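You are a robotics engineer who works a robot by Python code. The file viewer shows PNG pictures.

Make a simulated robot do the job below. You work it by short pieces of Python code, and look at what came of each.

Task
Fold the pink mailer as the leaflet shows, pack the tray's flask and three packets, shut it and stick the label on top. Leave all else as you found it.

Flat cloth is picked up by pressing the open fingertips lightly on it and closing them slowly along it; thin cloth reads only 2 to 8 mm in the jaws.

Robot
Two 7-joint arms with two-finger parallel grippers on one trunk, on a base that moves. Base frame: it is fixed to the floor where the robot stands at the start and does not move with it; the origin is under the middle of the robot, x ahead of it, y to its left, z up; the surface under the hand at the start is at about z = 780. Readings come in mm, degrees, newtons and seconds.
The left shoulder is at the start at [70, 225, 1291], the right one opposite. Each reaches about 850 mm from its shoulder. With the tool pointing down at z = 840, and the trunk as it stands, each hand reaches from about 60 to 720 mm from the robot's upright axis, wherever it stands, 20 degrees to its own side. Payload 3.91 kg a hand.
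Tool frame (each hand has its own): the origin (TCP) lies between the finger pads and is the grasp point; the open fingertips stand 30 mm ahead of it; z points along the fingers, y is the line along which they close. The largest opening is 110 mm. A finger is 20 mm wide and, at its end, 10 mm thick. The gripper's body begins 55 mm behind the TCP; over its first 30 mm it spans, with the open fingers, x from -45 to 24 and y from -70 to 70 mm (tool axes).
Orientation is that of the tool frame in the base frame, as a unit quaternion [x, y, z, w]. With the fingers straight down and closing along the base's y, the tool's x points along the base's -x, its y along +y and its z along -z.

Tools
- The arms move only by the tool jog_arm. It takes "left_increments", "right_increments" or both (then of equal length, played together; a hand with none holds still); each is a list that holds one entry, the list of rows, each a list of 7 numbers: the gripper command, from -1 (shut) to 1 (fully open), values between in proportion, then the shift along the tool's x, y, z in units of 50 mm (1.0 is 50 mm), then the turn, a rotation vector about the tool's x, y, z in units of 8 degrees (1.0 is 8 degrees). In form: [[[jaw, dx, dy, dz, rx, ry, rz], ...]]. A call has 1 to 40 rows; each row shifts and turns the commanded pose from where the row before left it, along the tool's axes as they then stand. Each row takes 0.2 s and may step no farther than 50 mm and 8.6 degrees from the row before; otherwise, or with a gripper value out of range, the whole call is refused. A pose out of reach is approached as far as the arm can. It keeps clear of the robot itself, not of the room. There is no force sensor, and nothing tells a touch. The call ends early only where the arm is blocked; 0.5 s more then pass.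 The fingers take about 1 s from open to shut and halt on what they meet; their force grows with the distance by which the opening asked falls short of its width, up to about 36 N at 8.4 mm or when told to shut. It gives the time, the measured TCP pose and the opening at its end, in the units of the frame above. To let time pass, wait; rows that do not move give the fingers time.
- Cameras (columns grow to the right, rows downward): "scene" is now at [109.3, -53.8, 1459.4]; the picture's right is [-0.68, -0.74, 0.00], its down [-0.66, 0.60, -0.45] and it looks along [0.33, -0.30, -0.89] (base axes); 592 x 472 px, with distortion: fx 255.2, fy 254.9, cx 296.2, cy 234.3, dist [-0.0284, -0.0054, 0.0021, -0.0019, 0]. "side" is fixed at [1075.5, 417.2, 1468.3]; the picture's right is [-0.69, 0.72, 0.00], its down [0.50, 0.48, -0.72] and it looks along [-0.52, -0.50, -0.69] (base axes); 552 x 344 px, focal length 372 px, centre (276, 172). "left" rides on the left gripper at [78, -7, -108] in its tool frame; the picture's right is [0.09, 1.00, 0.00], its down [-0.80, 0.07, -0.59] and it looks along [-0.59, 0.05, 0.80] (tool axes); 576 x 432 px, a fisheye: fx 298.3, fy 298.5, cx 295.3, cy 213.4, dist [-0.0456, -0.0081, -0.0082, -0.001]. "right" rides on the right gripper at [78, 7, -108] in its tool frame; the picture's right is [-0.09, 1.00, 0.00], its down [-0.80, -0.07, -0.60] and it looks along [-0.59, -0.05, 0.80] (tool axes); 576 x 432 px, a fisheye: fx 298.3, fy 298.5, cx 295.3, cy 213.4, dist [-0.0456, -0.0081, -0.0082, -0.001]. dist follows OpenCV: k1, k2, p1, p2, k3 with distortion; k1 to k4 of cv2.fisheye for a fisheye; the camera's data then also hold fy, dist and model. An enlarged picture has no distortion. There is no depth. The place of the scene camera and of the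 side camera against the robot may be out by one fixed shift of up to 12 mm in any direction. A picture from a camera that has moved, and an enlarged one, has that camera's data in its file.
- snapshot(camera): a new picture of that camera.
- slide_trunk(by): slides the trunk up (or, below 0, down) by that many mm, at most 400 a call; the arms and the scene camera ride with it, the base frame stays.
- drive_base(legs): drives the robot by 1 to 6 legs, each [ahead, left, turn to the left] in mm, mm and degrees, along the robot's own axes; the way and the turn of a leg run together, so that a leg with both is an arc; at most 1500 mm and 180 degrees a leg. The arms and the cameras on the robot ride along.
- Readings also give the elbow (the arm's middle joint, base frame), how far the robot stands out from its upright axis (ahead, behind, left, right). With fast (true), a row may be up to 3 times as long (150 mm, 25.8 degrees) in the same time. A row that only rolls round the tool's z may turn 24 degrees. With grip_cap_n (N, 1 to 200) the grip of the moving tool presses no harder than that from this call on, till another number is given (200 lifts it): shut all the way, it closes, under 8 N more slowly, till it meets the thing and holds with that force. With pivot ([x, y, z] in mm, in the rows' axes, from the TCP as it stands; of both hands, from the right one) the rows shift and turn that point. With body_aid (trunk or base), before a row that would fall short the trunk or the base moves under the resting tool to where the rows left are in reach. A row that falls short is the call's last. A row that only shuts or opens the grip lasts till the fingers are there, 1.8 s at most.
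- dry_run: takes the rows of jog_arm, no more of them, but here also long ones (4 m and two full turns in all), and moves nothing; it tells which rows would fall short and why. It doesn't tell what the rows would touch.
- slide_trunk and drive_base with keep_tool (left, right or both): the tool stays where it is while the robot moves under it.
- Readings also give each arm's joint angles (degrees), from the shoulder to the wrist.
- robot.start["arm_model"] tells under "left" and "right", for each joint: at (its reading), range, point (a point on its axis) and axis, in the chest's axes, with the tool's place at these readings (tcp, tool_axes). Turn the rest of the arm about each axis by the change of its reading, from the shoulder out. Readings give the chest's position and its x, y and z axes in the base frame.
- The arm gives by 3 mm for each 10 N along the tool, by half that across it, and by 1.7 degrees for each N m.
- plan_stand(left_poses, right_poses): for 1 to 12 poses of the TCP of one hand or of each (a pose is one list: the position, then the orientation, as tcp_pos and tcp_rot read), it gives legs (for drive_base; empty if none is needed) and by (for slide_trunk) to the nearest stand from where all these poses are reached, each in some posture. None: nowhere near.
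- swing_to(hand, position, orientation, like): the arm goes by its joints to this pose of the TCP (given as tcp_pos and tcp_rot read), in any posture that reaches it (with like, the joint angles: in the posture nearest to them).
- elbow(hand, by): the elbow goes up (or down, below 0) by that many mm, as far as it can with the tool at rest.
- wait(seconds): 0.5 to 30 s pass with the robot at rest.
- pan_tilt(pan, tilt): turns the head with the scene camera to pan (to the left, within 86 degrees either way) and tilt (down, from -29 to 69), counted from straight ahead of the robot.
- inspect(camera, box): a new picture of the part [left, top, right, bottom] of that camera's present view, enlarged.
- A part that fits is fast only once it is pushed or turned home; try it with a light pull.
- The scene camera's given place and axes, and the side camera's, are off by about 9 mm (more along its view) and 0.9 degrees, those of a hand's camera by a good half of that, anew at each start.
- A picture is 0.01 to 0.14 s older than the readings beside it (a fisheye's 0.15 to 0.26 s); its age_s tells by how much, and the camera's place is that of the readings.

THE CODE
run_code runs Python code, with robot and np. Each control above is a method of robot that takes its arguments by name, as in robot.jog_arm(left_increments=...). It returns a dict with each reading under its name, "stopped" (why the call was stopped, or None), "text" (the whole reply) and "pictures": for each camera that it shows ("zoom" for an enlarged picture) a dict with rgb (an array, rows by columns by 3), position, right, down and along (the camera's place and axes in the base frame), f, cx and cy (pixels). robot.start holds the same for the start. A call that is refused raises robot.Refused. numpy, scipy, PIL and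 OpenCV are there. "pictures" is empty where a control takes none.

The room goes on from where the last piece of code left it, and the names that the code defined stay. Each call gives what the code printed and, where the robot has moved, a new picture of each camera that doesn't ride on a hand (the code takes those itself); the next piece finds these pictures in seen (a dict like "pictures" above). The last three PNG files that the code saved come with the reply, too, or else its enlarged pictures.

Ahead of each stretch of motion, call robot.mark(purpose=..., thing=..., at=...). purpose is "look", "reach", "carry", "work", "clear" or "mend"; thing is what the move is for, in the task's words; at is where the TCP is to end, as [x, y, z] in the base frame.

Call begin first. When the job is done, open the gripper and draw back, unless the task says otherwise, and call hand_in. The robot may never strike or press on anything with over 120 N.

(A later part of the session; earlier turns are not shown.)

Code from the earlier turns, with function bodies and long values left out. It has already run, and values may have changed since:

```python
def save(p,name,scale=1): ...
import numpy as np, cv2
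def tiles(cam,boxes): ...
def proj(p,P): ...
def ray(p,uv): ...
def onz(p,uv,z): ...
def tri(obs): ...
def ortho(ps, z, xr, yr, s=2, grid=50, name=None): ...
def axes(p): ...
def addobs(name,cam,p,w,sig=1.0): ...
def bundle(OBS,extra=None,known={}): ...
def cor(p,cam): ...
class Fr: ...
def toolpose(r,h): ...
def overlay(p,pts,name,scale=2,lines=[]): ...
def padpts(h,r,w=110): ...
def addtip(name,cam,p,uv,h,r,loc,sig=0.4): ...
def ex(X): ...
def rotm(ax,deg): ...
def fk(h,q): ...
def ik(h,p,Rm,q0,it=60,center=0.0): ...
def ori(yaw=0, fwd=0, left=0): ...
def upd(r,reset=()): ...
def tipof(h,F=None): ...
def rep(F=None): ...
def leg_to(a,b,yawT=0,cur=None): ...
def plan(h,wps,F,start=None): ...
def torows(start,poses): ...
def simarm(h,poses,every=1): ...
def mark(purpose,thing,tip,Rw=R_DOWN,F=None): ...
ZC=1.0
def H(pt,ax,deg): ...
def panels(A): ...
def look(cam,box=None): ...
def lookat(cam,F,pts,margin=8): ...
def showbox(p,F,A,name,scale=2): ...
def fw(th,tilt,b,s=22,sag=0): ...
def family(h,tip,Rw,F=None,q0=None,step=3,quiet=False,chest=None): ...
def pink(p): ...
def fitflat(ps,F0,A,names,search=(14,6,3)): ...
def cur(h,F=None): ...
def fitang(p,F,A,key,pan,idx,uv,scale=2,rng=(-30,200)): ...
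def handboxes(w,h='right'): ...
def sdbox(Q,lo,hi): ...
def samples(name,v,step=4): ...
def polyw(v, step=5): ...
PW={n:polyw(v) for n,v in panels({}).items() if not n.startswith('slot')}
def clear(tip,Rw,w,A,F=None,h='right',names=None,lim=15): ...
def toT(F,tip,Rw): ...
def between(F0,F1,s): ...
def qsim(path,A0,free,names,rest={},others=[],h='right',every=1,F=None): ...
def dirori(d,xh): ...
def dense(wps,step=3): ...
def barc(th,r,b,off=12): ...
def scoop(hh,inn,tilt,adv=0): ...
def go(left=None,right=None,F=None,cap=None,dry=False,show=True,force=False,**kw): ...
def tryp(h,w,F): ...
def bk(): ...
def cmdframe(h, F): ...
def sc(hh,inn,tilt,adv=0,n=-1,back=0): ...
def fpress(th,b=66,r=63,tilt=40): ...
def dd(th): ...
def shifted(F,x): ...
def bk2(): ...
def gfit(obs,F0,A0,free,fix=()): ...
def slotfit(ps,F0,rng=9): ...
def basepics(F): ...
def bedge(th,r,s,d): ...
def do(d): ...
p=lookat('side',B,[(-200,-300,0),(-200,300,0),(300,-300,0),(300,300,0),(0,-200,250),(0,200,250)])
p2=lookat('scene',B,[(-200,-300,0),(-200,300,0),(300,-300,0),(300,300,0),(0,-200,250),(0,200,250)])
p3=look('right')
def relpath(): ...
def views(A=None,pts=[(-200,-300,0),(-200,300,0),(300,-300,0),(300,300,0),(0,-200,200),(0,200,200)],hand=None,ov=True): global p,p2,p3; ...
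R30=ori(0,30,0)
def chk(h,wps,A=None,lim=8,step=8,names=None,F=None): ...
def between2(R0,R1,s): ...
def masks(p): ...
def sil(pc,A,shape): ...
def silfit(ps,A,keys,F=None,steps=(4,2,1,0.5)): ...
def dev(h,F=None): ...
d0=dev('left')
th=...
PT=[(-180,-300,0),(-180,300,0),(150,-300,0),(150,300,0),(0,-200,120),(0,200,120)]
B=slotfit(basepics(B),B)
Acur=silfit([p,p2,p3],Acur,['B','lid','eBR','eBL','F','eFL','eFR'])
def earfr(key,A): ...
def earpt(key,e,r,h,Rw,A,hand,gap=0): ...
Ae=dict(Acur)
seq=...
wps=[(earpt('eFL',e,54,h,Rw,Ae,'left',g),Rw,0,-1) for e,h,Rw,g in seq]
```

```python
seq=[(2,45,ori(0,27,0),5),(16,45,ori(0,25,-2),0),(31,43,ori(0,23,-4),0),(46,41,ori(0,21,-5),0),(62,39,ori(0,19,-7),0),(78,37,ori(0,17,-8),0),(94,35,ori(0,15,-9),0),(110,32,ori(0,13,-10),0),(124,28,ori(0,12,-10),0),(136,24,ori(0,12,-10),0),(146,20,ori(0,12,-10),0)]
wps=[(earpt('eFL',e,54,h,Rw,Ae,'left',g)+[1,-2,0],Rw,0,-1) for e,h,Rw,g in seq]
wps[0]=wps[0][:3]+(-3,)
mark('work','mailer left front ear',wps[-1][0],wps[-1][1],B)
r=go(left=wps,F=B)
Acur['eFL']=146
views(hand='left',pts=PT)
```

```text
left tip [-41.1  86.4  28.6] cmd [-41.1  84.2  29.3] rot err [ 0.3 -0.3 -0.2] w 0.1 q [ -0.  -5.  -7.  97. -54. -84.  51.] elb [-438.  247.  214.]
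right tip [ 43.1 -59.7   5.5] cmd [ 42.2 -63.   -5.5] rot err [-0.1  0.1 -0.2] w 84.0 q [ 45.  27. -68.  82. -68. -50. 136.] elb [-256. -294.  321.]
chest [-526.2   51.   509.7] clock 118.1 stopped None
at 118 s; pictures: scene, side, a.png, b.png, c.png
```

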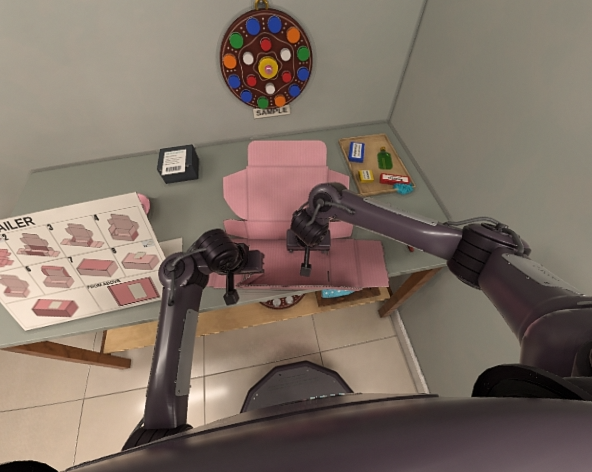

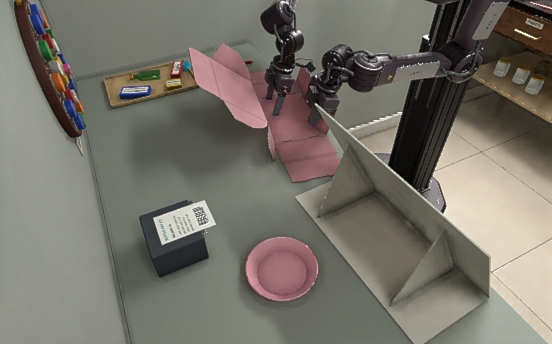

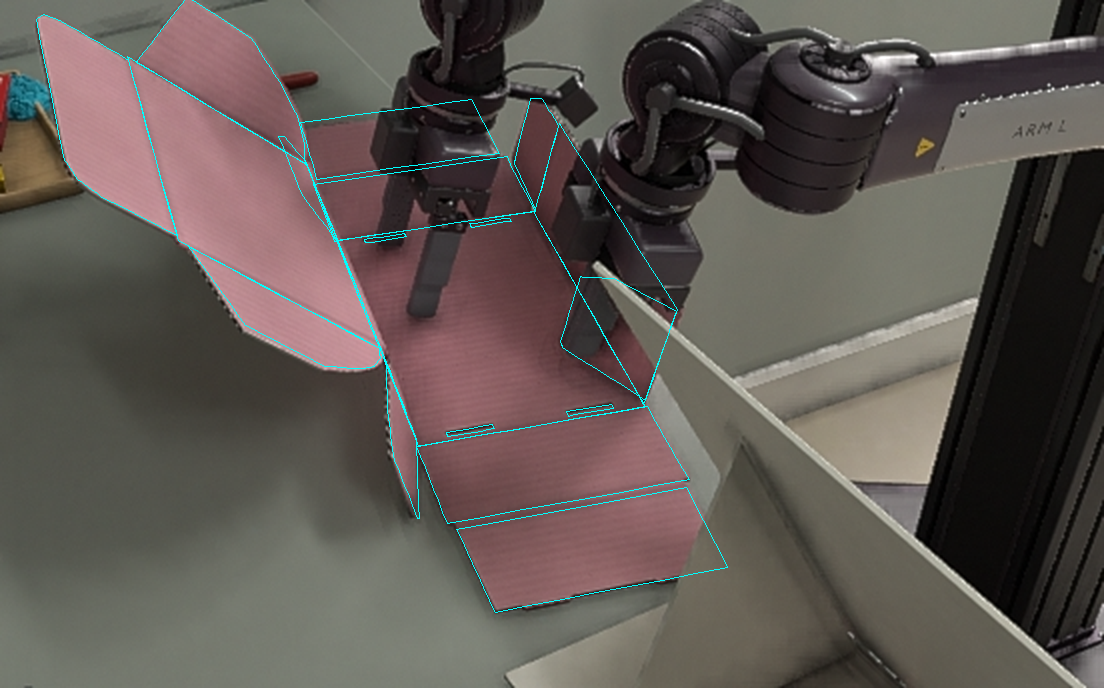

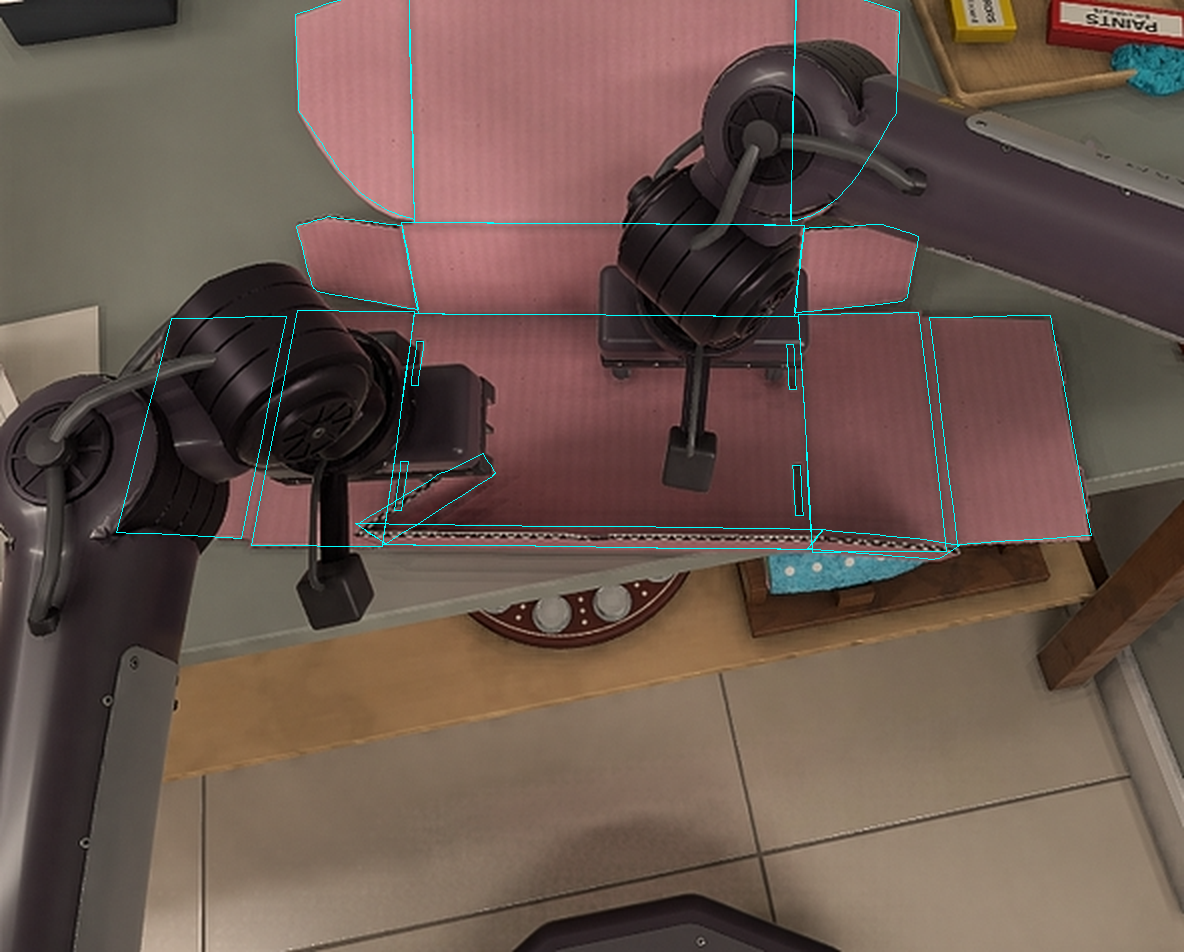

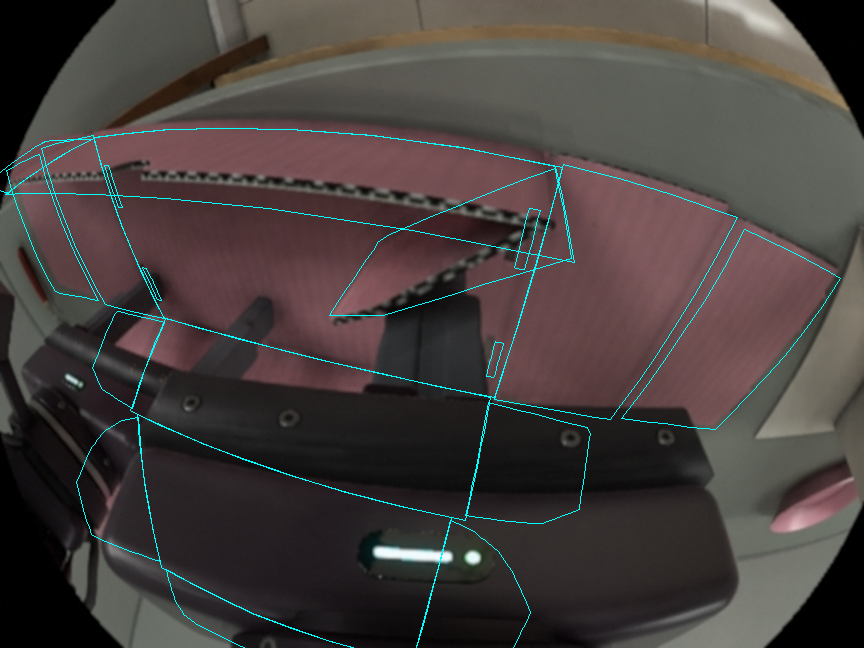

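```python
Rw=ori(0,12,-10)
w1=[(earpt('eFL',157,54,17,Rw,Ae,'left',0)+[1,-2,0],Rw,0,-1)]
r=go(left=w1,F=B,show=False); print(tipof('left',B),dev('left'))
r=robot.wait(seconds=0.5)
Acur.update(eFL=151,F=73)
p3=look('left'); showbox(p3,B,Acur,'c.png',2)
p2=lookat('scene',B,[(-120,-20,0),(-120,200,0),(40,200,0),(40,-20,0),(-100,130,90)]); showbox(p2,B,Acur,'b.png',2)
```

```text
[-48.6  80.   24.4] [-0.5  3.1 -0.3]
at 119 s; pictures: scene, side, c.png, b.png
```

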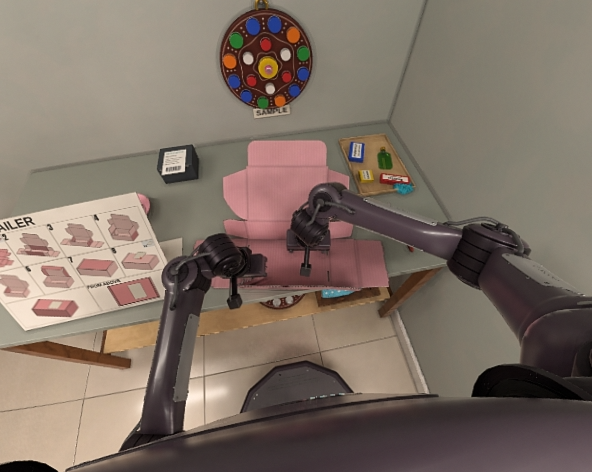

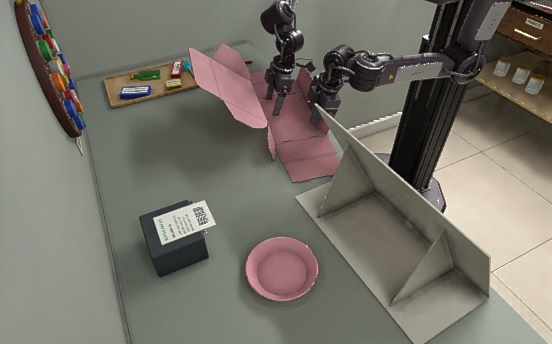

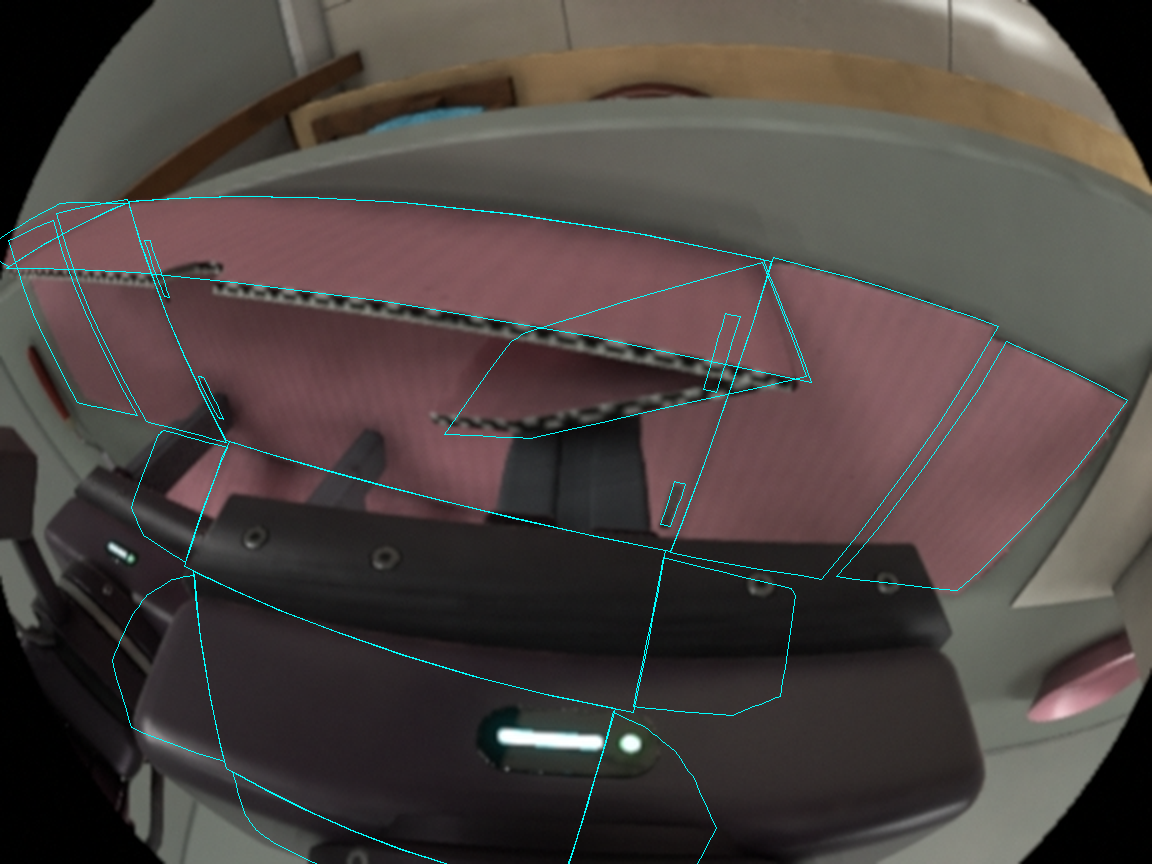

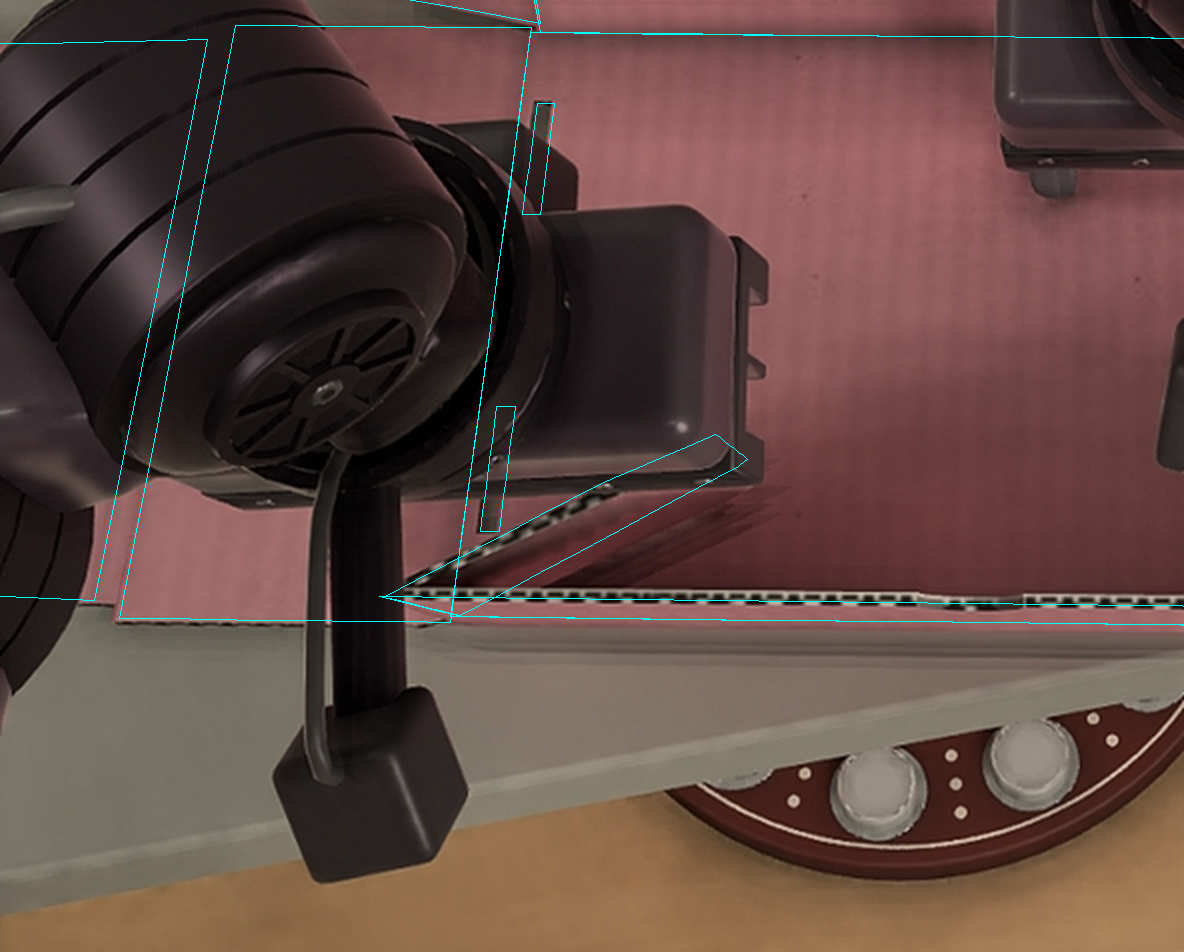

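```python
Ae=dict(Acur); Ae.update(F=77,eFL=80)
rel=[(earpt('eFL',e,54,h,Rw,Ae,'left',0)+[1,-2,0],Rw,0,-1) for e,h,Rw in[(140,22,ori(0,12,-10)),(122,27,ori(0,13,-9)),(104,33,ori(0,14,-8)),(86,40,ori(0,15,-7))]]
rel+=[((-30,172,62),ori(0,16,-5),0,-1),((10,188,76),ori(0,17,-4),0,-1)]
seq=[(-13,50,ori(0,16,-3),5),(4,50,ori(0,15,-3),0),(21,48,ori(0,14,-4),0),(38,46,ori(0,13,-5),0),(55,43,ori(0,12,-6),0),(72,40,ori(0,12,-7),0),(89,36,ori(0,12,-8),0),(105,32,ori(0,12,-8),0),(120,28,ori(0,12,-8),0),(134,24,ori(0,12,-8),0),(146,20,ori(0,12,-8),0),(157,17,ori(0,12,-8),0)]
sw=[(earpt('eBL',e,55,h,Rw,Ae,'left',g)+[0,-2,0],Rw,0,-1) for e,h,Rw,g in seq]
app=[((95,190,84),ori(0,17,-3),0,-3),((128,186,78),ori(0,16,-3),0,-1)]
for w_ in rel+app+sw: print(w_[0] if isinstance(w_[0],tuple) else w_[0].round(1))
_=go(left=rel+app+sw,F=B,dry=True)
_=qsim(dense([w_[:3] for w_ in [rel[-1]]+app+sw],4),Ae,['B','lid','eBL','wL'],['B','lid','eBL','wL'],rest={'B':77,'lid':-33,'eBL':-13,'wL':0},every=5,h='left')
```

```text
[-38.1  89.1  32.8]
[-31.3 105.7  39.5]
[-31.  122.   45.7]
[-35.4 137.7  51.9]
(-30, 172, 62)
(10, 188, 76)
(95, 190, 84)
(128, 186, 78)
[135.  167.2  37.3]
[114.9 177.8  42.9]
[ 99.1 182.8  45.2]
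[ 79.4 181.1  48.6]
[ 60.3 172.2  50.8]
[ 45.  156.3  51.9]
[ 35.8 134.7  50.3]
[ 33.4 118.4  46.9]
[ 34.3 104.8  42.4]
[38.3 92.5 37.2]
[44.3 82.7 31.4]
[52.  75.2 26.1]
22 rows; every row is in reach
left max ik err 0.0 end q [ 19.  -4. -15.  75. -47. -78.  52.] elb [-343.  255.  234.]
0 [ 14. 188.  76.] {'B': 75, 'lid': -35, 'eBL': -10, 'wL': 0} []
5 [ 33. 189.  78.] {'B': 75, 'lid': -35, 'eBL': -10, 'wL': 0} []
10 [ 52. 189.  80.] {'B': 75, 'lid': -35, 'eBL': -10, 'wL': 0} []
15 [ 72. 189.  82.] {'B': 75, 'lid': -35, 'eBL': -10, 'wL': 0} []
20 [ 91. 190.  84.] {'B': 75, 'lid': -35, 'eBL': -10, 'wL': 0} []
25 [110. 188.  81.] {'B': 75, 'lid': -35, 'eBL': -10, 'wL': 0} []
30 [128. 186.  78.] {'B': 75, 'lid': -35, 'eBL': -10, 'wL': 0} []
35 [131. 178.  61.] {'B': 74, 'lid': -35, 'eBL': -10, 'wL': -1} ['wL:fin- 1.9N']
40 [134. 170.  44.] {'B': 68, 'lid': -36, 'eBL': -7, 'wL': -2} ['wL:fin- 0.8N']
45 [125. 172.  40.] {'B': 76, 'lid': -35, 'eBL': -10, 'wL': 0} ['eBL:fin- 0.2N']
50 [109. 180.  44.] {'B': 81, 'lid': -35, 'eBL': 1, 'wL': 0} ['eBL:fin- 0.8N']
55 [ 93. 182.  46.] {'B': 86, 'lid': -35, 'eBL': 11, 'wL': 0} ['eBL:fin- 1.2N']
60 [ 76. 180.  49.] {'B': 89, 'lid': -35, 'eBL': 23, 'wL': 0} ['eBL:fin- 2.6N', 'eBL:tip- 2.8N']
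65 [ 60. 172.  51.] {'B': 84, 'lid': -35, 'eBL': 46, 'wL': 0} ['eBL:tip- 2.6N']
70 [ 48. 159.  52.] {'B': 81, 'lid': -35, 'eBL': 64, 'wL': 0} ['eBL:tip- 2.1N']
75 [ 39. 142.  51.] {'B': 75, 'lid': -35, 'eBL': 85, 'wL': 0} ['eBL:fin- 1.7N']
80 [ 34. 125.  48.] {'B': 73, 'lid': -35, 'eBL': 100, 'wL': 0} ['eBL:tip- 2.5N']
85 [ 34. 108.  44.] {'B': 73, 'lid': -35, 'eBL': 117, 'wL': 0} ['eBL:tip- 2.6N']
90 [38. 93. 37.] {'B': 71, 'lid': -35, 'eBL': 133, 'wL': 0} ['eBL:tip- 3.0N']
95 [47. 80. 30.] {'B': 79, 'lid': -35, 'eBL': 150, 'wL': 0} ['eBL:tip- 4.5N']
97 [52. 75. 26.] {'B': 71, 'lid': -35, 'eBL': 156, 'wL': 0} ['eBL:tip- 2.7N']
at 119 s; pictures: scene, side
```

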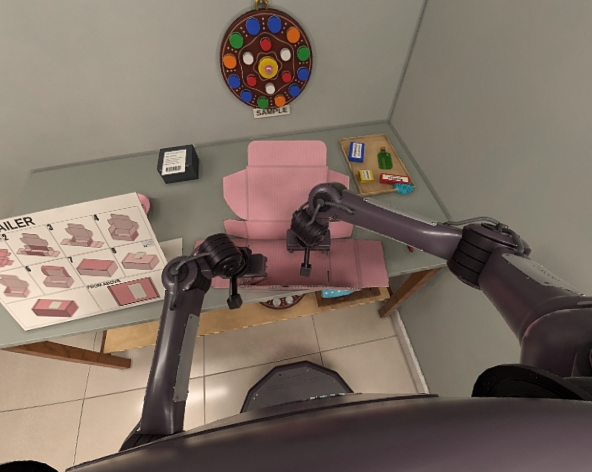

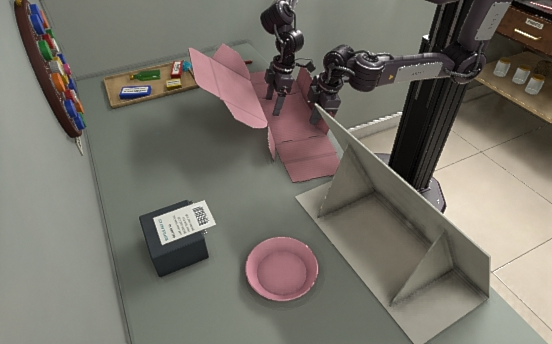

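```python
app=[((95,190,84),ori(0,17,-3),0,-3),((124,187,76),ori(0,16,-3),0,-1),((131,185,50),ori(0,16,-3),0,-2)]
mark('reach','mailer left rear ear',app[-1][0],app[-1][1],B)
r=go(left=rel+app,F=B)
Acur.update(F=77,eFL=85)
views(hand='left',pts=PT)
```

```text
left tip [131.8 188.4  50.3] cmd [131. 185.  50.] rot err [-0.1 -0.1 -0.2] w 0.1 q [ 32.   2. -10.  62. -43. -73.  40.] elb [-286.  286.  268.]
right tip [ 43.1 -59.6   5.5] cmd [ 42.2 -63.   -5.5] rot err [-0.1  0.1 -0.2] w 84.0 q [ 45.  27. -68.  83. -68. -50. 136.] elb [-259. -292.  322.]
chest [-525.7   52.2  512.6] clock 121.9 stopped None
at 122 s; pictures: scene, side, a.png, b.png, c.png
```

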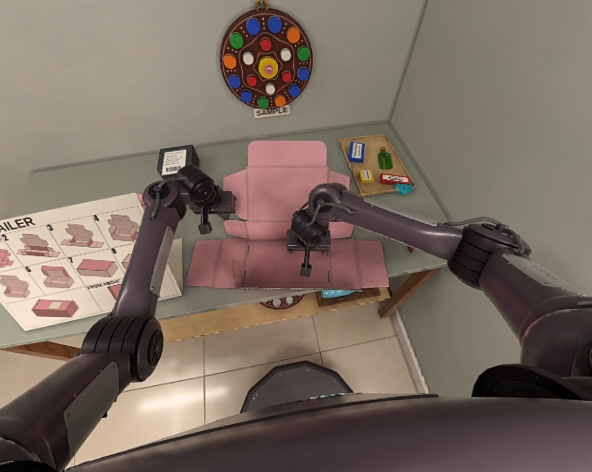

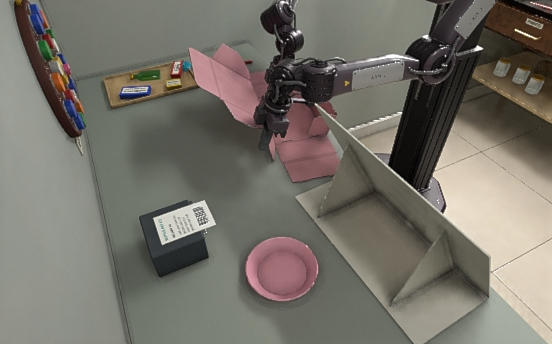

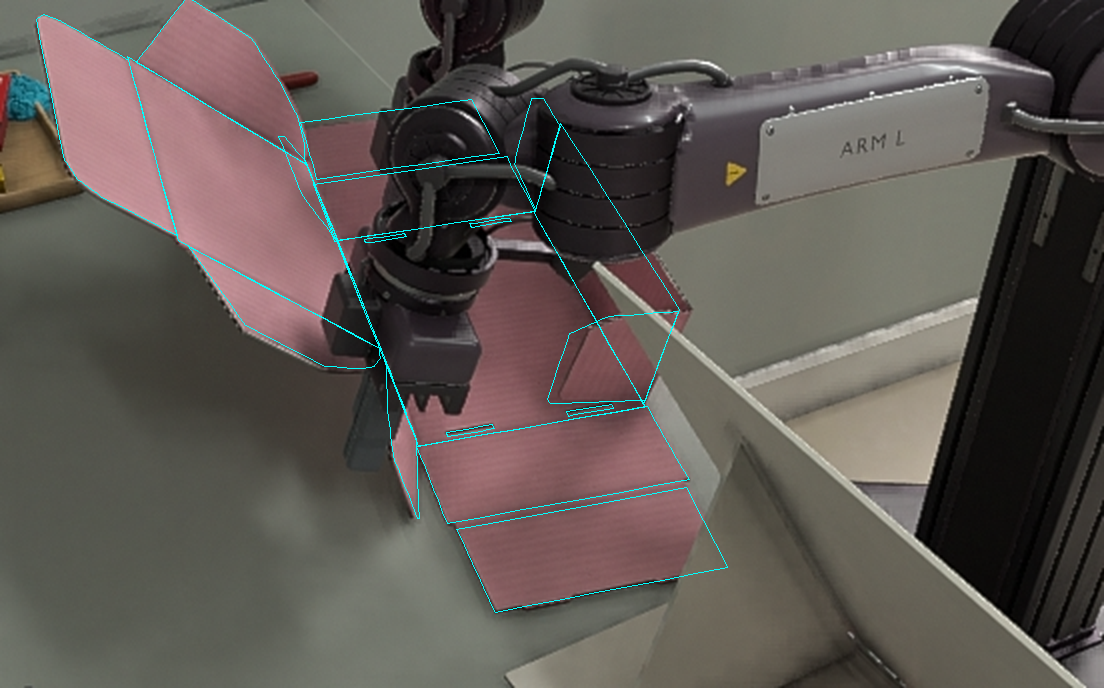

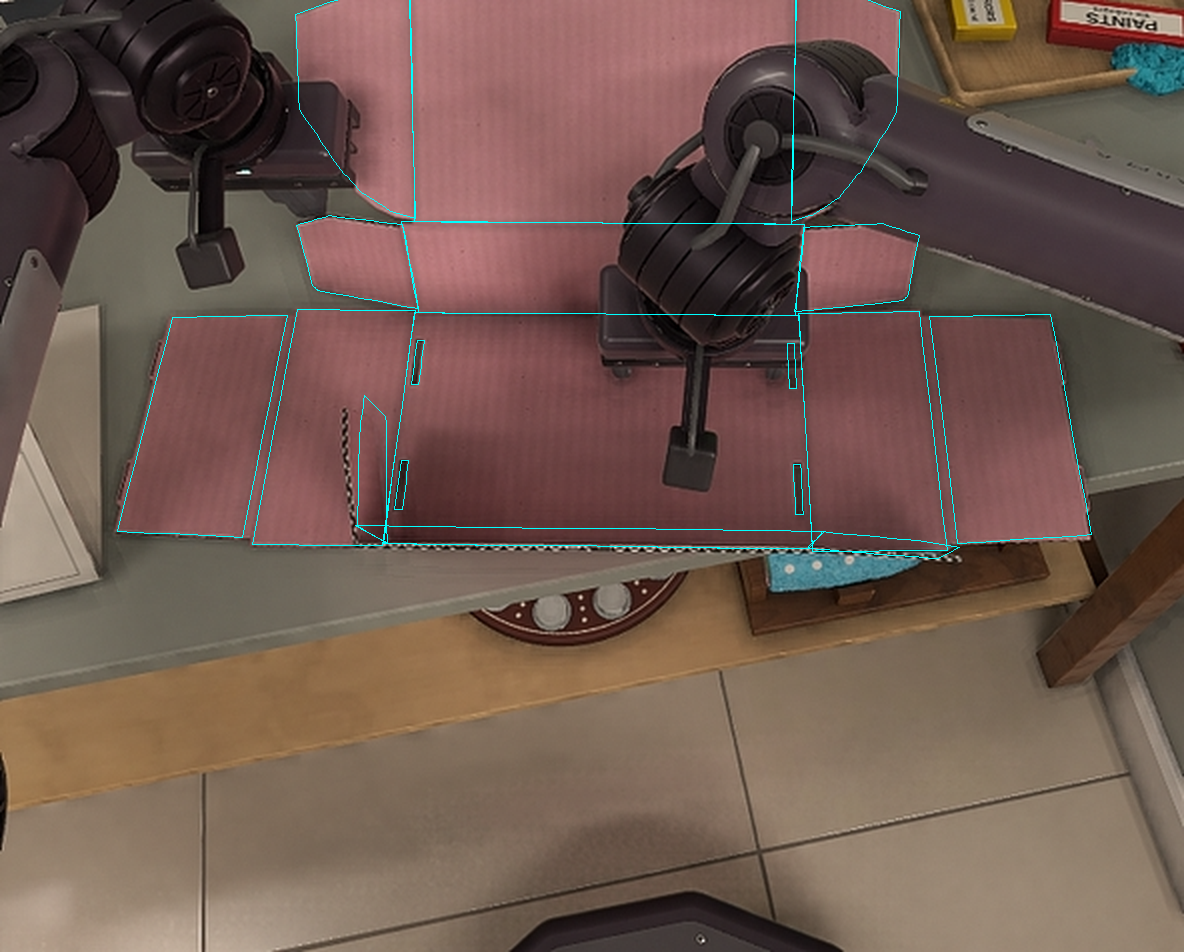

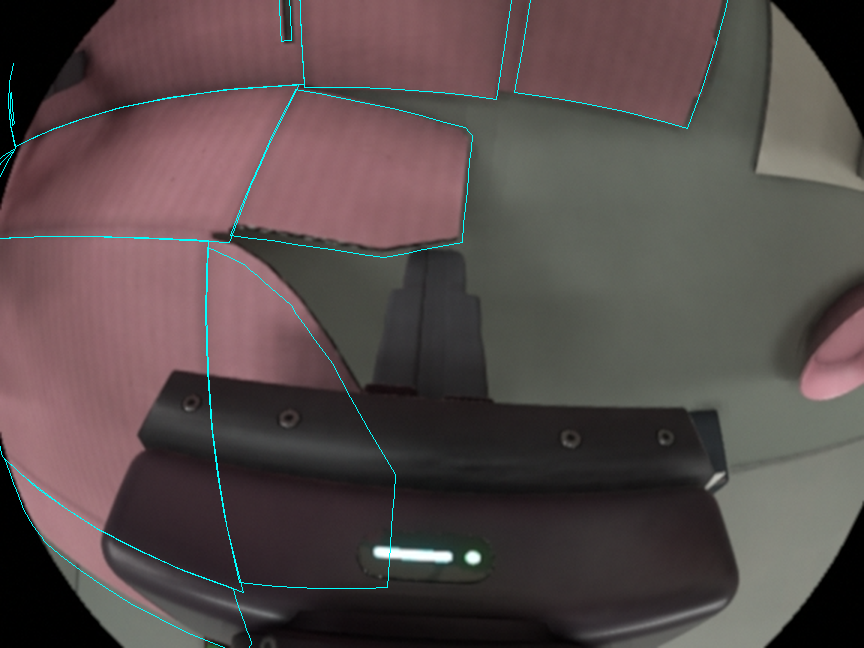

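```python
Acur.update(F=69.5,eFL=80)
Ae=dict(Acur); Ae['B']=76
seq=[(8,50,60,ori(0,15,-3)),(24,48,57,ori(0,14,-4)),(40,46,54,ori(0,13,-5)),(56,43,54,ori(0,12,-6)),(72,40,54,ori(0,12,-7)),(89,36,54,ori(0,12,-8)),(105,32,54,ori(0,12,-8)),(120,28,54,ori(0,12,-8)),(134,24,54,ori(0,12,-8)),(147,20,54,ori(0,12,-8)),(159,17,54,ori(0,12,-8))]
sw=[(earpt('eBL',e,r_,h,Rw,Ae,'left',0)+[0,-3,0],Rw,0,-1) for e,h,r_,Rw in seq]
mark('work','mailer left rear ear',sw[-1][0],sw[-1][1],B)
r=go(left=sw,F=B)
Acur.update(eBL=156,B=73)
views(hand='left',pts=PT)
```

```text
left tip [52.9 74.8 25.9] cmd [53.  74.1 25. ] rot err [ 0.4 -0.3  0. ] w 0.1 q [ 18.  -4. -15.  76. -44. -78.  49.] elb [-346.  253.  234.]
right tip [ 43.1 -59.6   5.5] cmd [ 42.2 -63.   -5.5] rot err [-0.1  0.1 -0.2] w 84.0 q [ 45.  27. -68.  83. -68. -50. 136.] elb [-259. -292.  322.]
chest [-525.4   50.   511.3] clock 124.6 stopped None
at 125 s; pictures: scene, side, a.png, b.png, c.png
```

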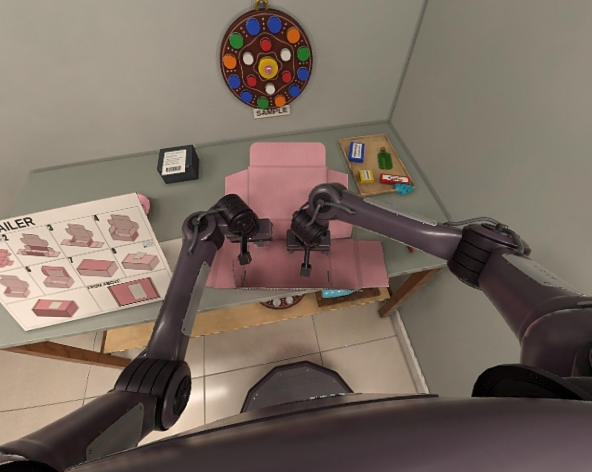

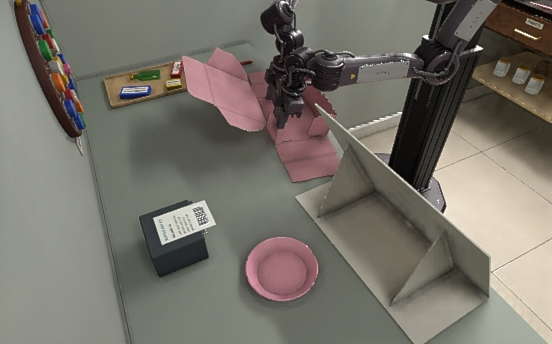

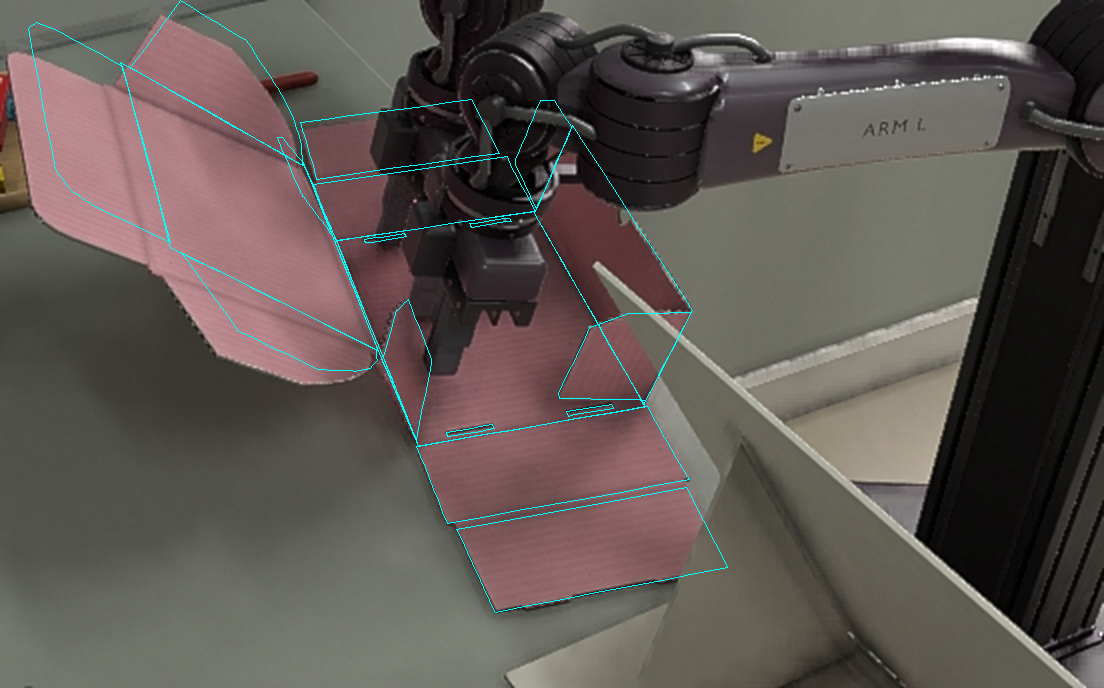

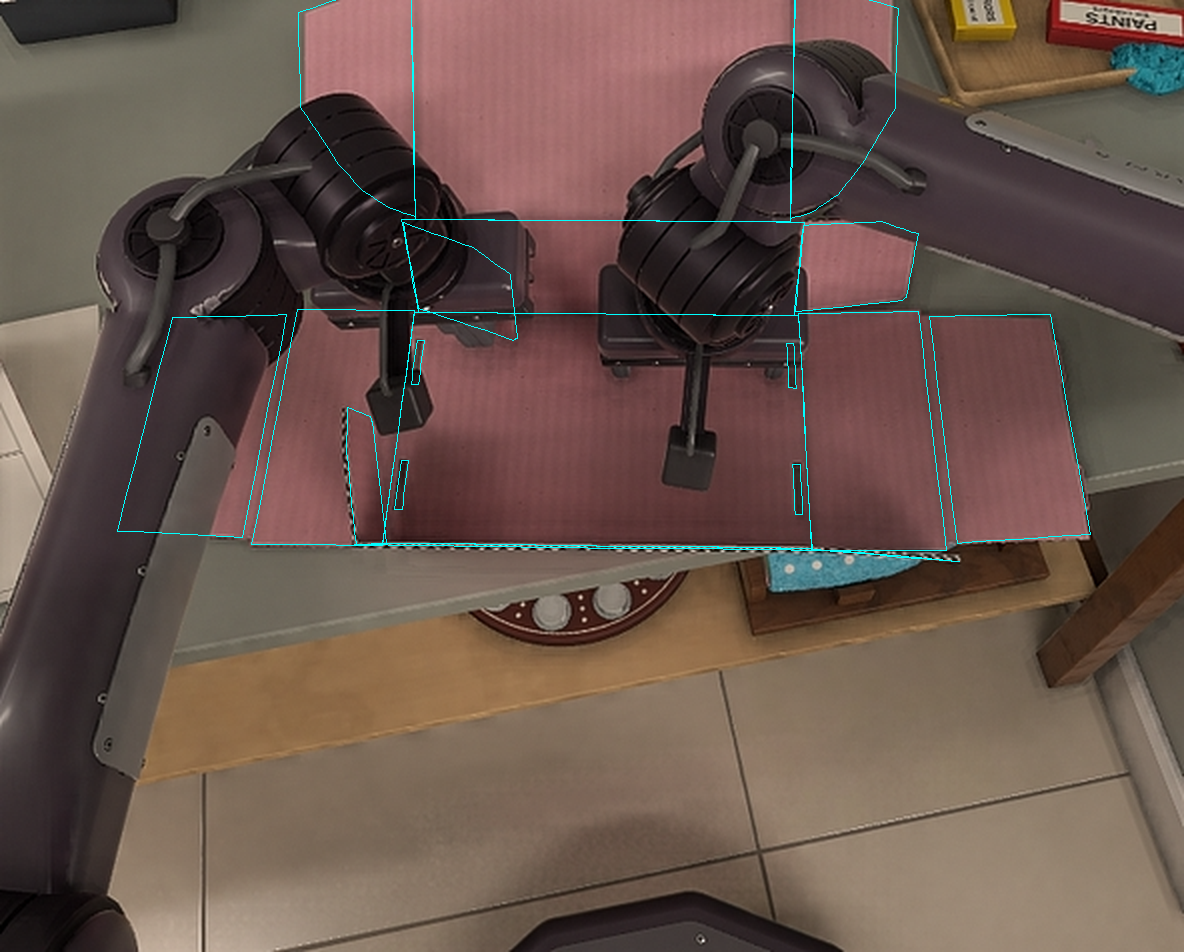

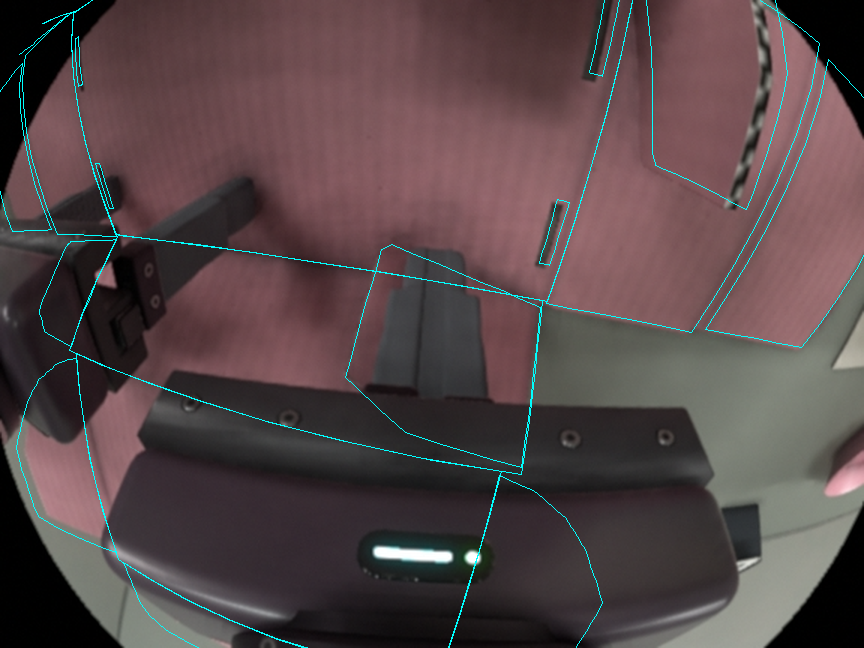

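```python
r=upd(robot.wait(seconds=12))
Ae=dict(Acur); Ae['B']=73
rel=[(earpt('eBL',e,54,h,Rw,Ae,'left',0)+[0,-3,0],Rw,0,-1) for e,h,Rw in[(143,17,ori(0,12,-8)),(127,17,ori(0,12,-7)),(110,16,ori(0,12,-6)),(93,15,ori(0,12,-5)),(76,15,ori(0,12,-4))]]
for w_ in rel: print(w_[0].round(1))
rel+=[((34,166,50),ori(0,12,-3),0,-1)]
mark('clear','mailer left rear ear',rel[-1][0],rel[-1][1],B)
r=go(left=rel,F=B)
r=upd(robot.wait(seconds=0.5))
Acur.update(eBL=82,B=72)
views(hand='left',pts=PT)
Acur=silfit([p,p2],Acur,['B','lid','eBR','F','eFR'])
showbox(p,B,Acur,'a.png',2); showbox(p2,B,Acur,'b.png',2); showbox(p3,B,Acur,'c.png',1.5)
```

```text
[43.2 84.5 29.7]
[35.5 97.5 32.1]
[ 31.1 113.3  32.4]
[ 31.2 130.4  31.3]
[ 37.8 152.2  29.3]
left tip [ 31.9 170.   51.4] cmd [ 34. 166.  50.] rot err [ 0.2 -0.4 -0.2] w 0.1 q [ 15.  -3.  -1.  85. -55. -87.  46.] elb [-358.  263.  227.]
right tip [ 43.4 -59.4   5.5] cmd [ 42.2 -63.   -5.5] rot err [-0.1 -0.1 -0.1] w 84.0 q [ 45.  27. -68.  83. -68. -50. 136.] elb [-257. -293.  323.]
chest [-526.5   52.4  511. ] clock 138.2 stopped None
{'B': 67.5, 'lid': -34.0, 'eBR': -7.0, 'F': 72.0, 'eFR': -2} 10759
at 139 s; pictures: scene, side, a.png, b.png, c.png
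```

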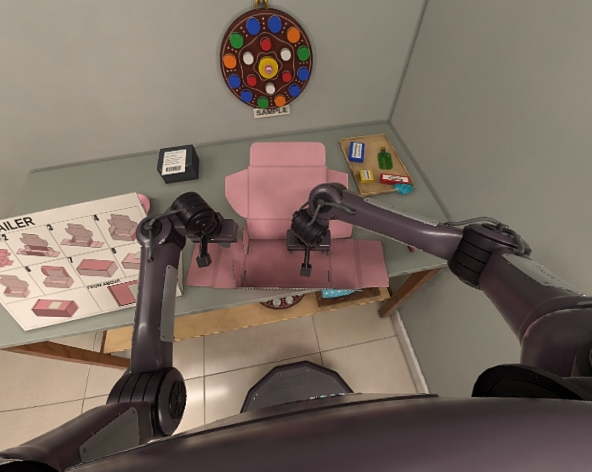

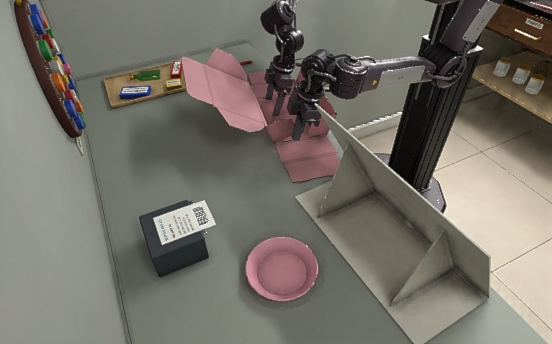

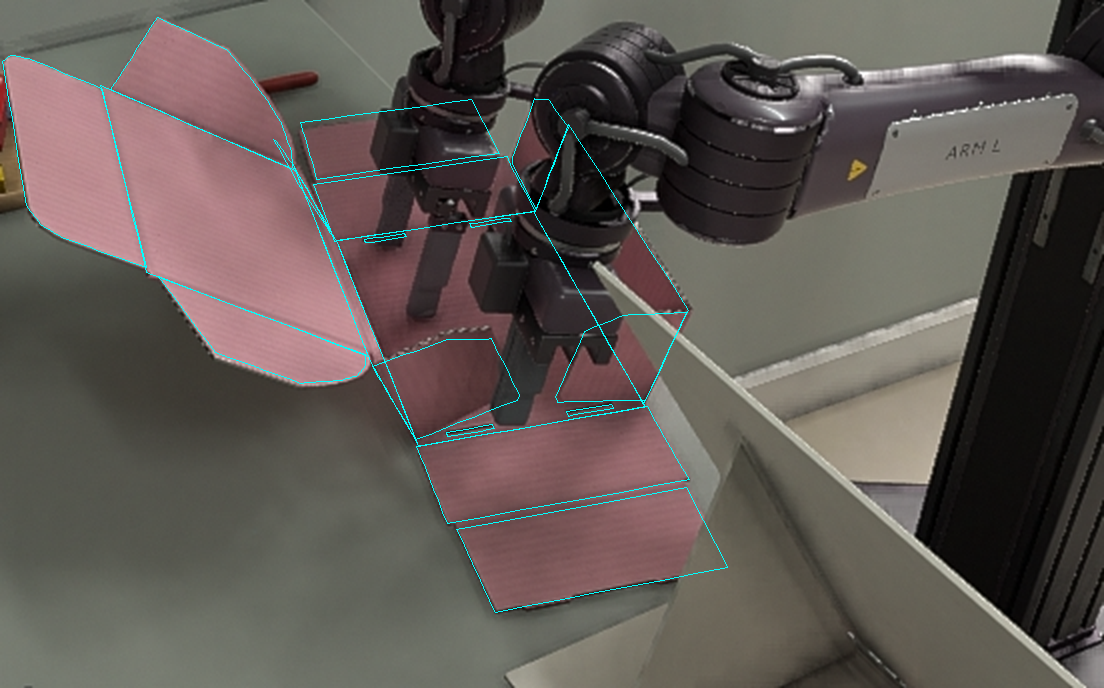

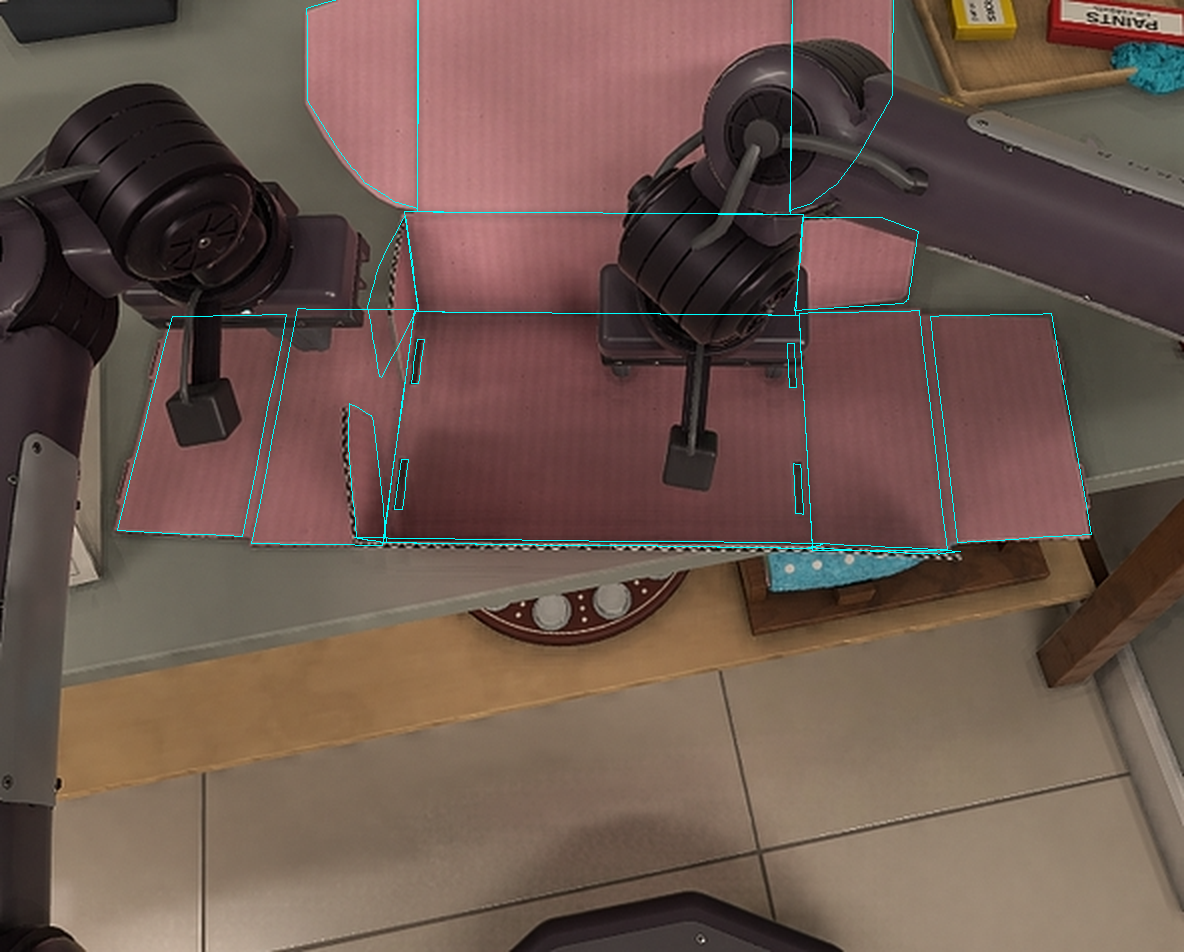

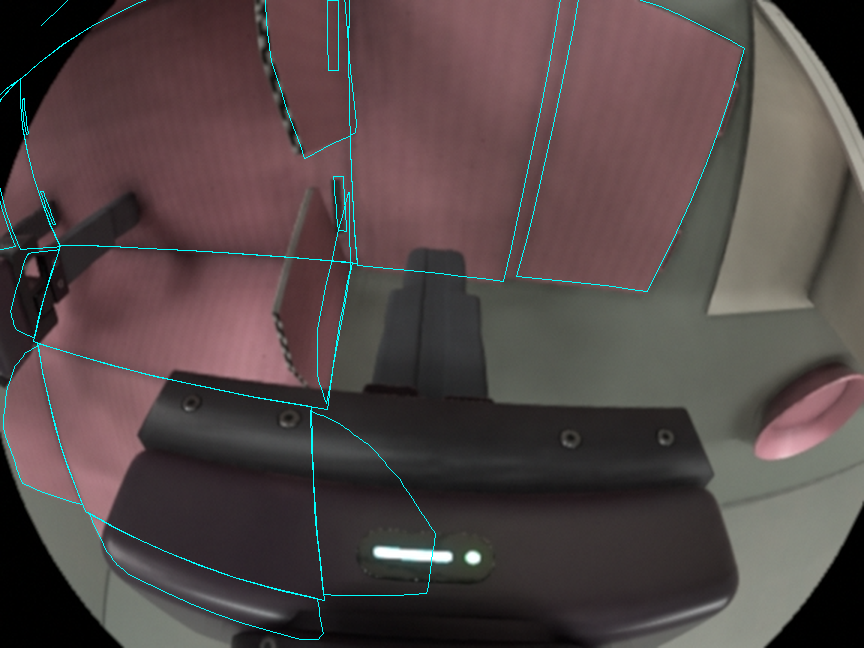

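```python
Acur.update(eBL=93,eFL=79,F=70)
print([ (j['range']) for j in robot.start['arm_model']['left']['joints']] if 'joints' in robot.start['arm_model']['left'] else robot.start['arm_model']['left'])
for lean in (0,-8):
    RV=ori(-90,0,lean); print(RV.round(2))
    wL=[((25,165,100),between2(ori(0,12,-3),RV,0.3),20,-3),((0,85,100),RV,80,-6),((0,72,40),RV,84,-2),((0,72,-8),RV,84,-4)]
    _=go(left=wL,F=B,dry=True)
    wL2=wL+[((0,72,100),RV,100,-3),((0,125,100),RV,104,-3),((0,110,60),RV,44,-3)]
    _=go(left=wL2,F=B,dry=True)
```

```text
{'at': [14.14, -6.39, -36.0, 94.48, 9.6, -109.75, 27.32], 'range': [[-66.0, 170.0], [-23.0, 147.0], [-147.0, 147.0], [2.0, 144.0], [-84.0, 84.0], [-115.0, 115.0], [-172.0, 172.0]], 'point': [[66.1, 158.1, 0.0], [66.1, 228.1, -0.2], [88.2, 217.9, -86.8], [155.2, 182.3, -283.7], [373.9, 15.9, -205.8], [436.5, -16.4, -180.0], [436.8, -16.6, -235.0]], 'axis': [[0.0, -1.0, 0.0024], [0.969, 0.0006, 0.2472], [-0.2457, 0.1136, 0.9627], [-0.5918, -0.8042, -0.0561], [-0.3048, 0.1588, 0.9391], [-0.4591, -0.8884, 0.0012], [-0.0049, 0.0039, 1.0]], 'slides': [False, False, False, False, False, False, False], 'tcp': [437.5, -17.1, -370.0], 'tool_axes': [[-1.0, 0.0001, -0.0049], [0.0001, 1.0, -0.0039], [0.0049, -0.0039, -1.0]]}
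[[-0.  1.  0.]
 [ 1.  0.  0.]
 [ 0.  0. -1.]]
15 rows; every row is in reach
left max ik err 0.0 end q [ 19.  -6. -18.  70. -47. -90. -35.] elb [-346.  243.  236.]
24 rows; every row is in reach
left max ik err 0.0 end q [  15.  -12.   -6.   83.  -45. -104.  -48.] elb [-363.  217.  234.]
[[-0.   1.   0. ]
 [ 1.   0.  -0.1]
 [-0.1 -0.  -1. ]]
15 rows; left hand would fall short: row 11, 12, 13, 14, 15 (row 11: the arm would meet the robot's body; short by 10.0 mm and 0.0 degrees; another posture of the arm reaches the last pose; with body_aid the robot looks for a place from which the rows are in reach)
left max ik err 0.0 end q [ 15. -10.  -8.  73. -41. -89. -50.] elb [-365.  227.  231.]
24 rows; left hand would fall short: row 11, 12, 13, 14, 15, 16 (row 11: the arm would meet the robot's body; short by 10.0 mm and 0.0 degrees; another posture of the arm reaches the last pose; with body_aid the robot looks for a place from which the rows are in reach)
left max ik err 0.0 end q [  14.  -16.    2.   85.  -38. -103.  -62.] elb [-373.  200.  235.]
at 139 s; pictures: scene, side
```

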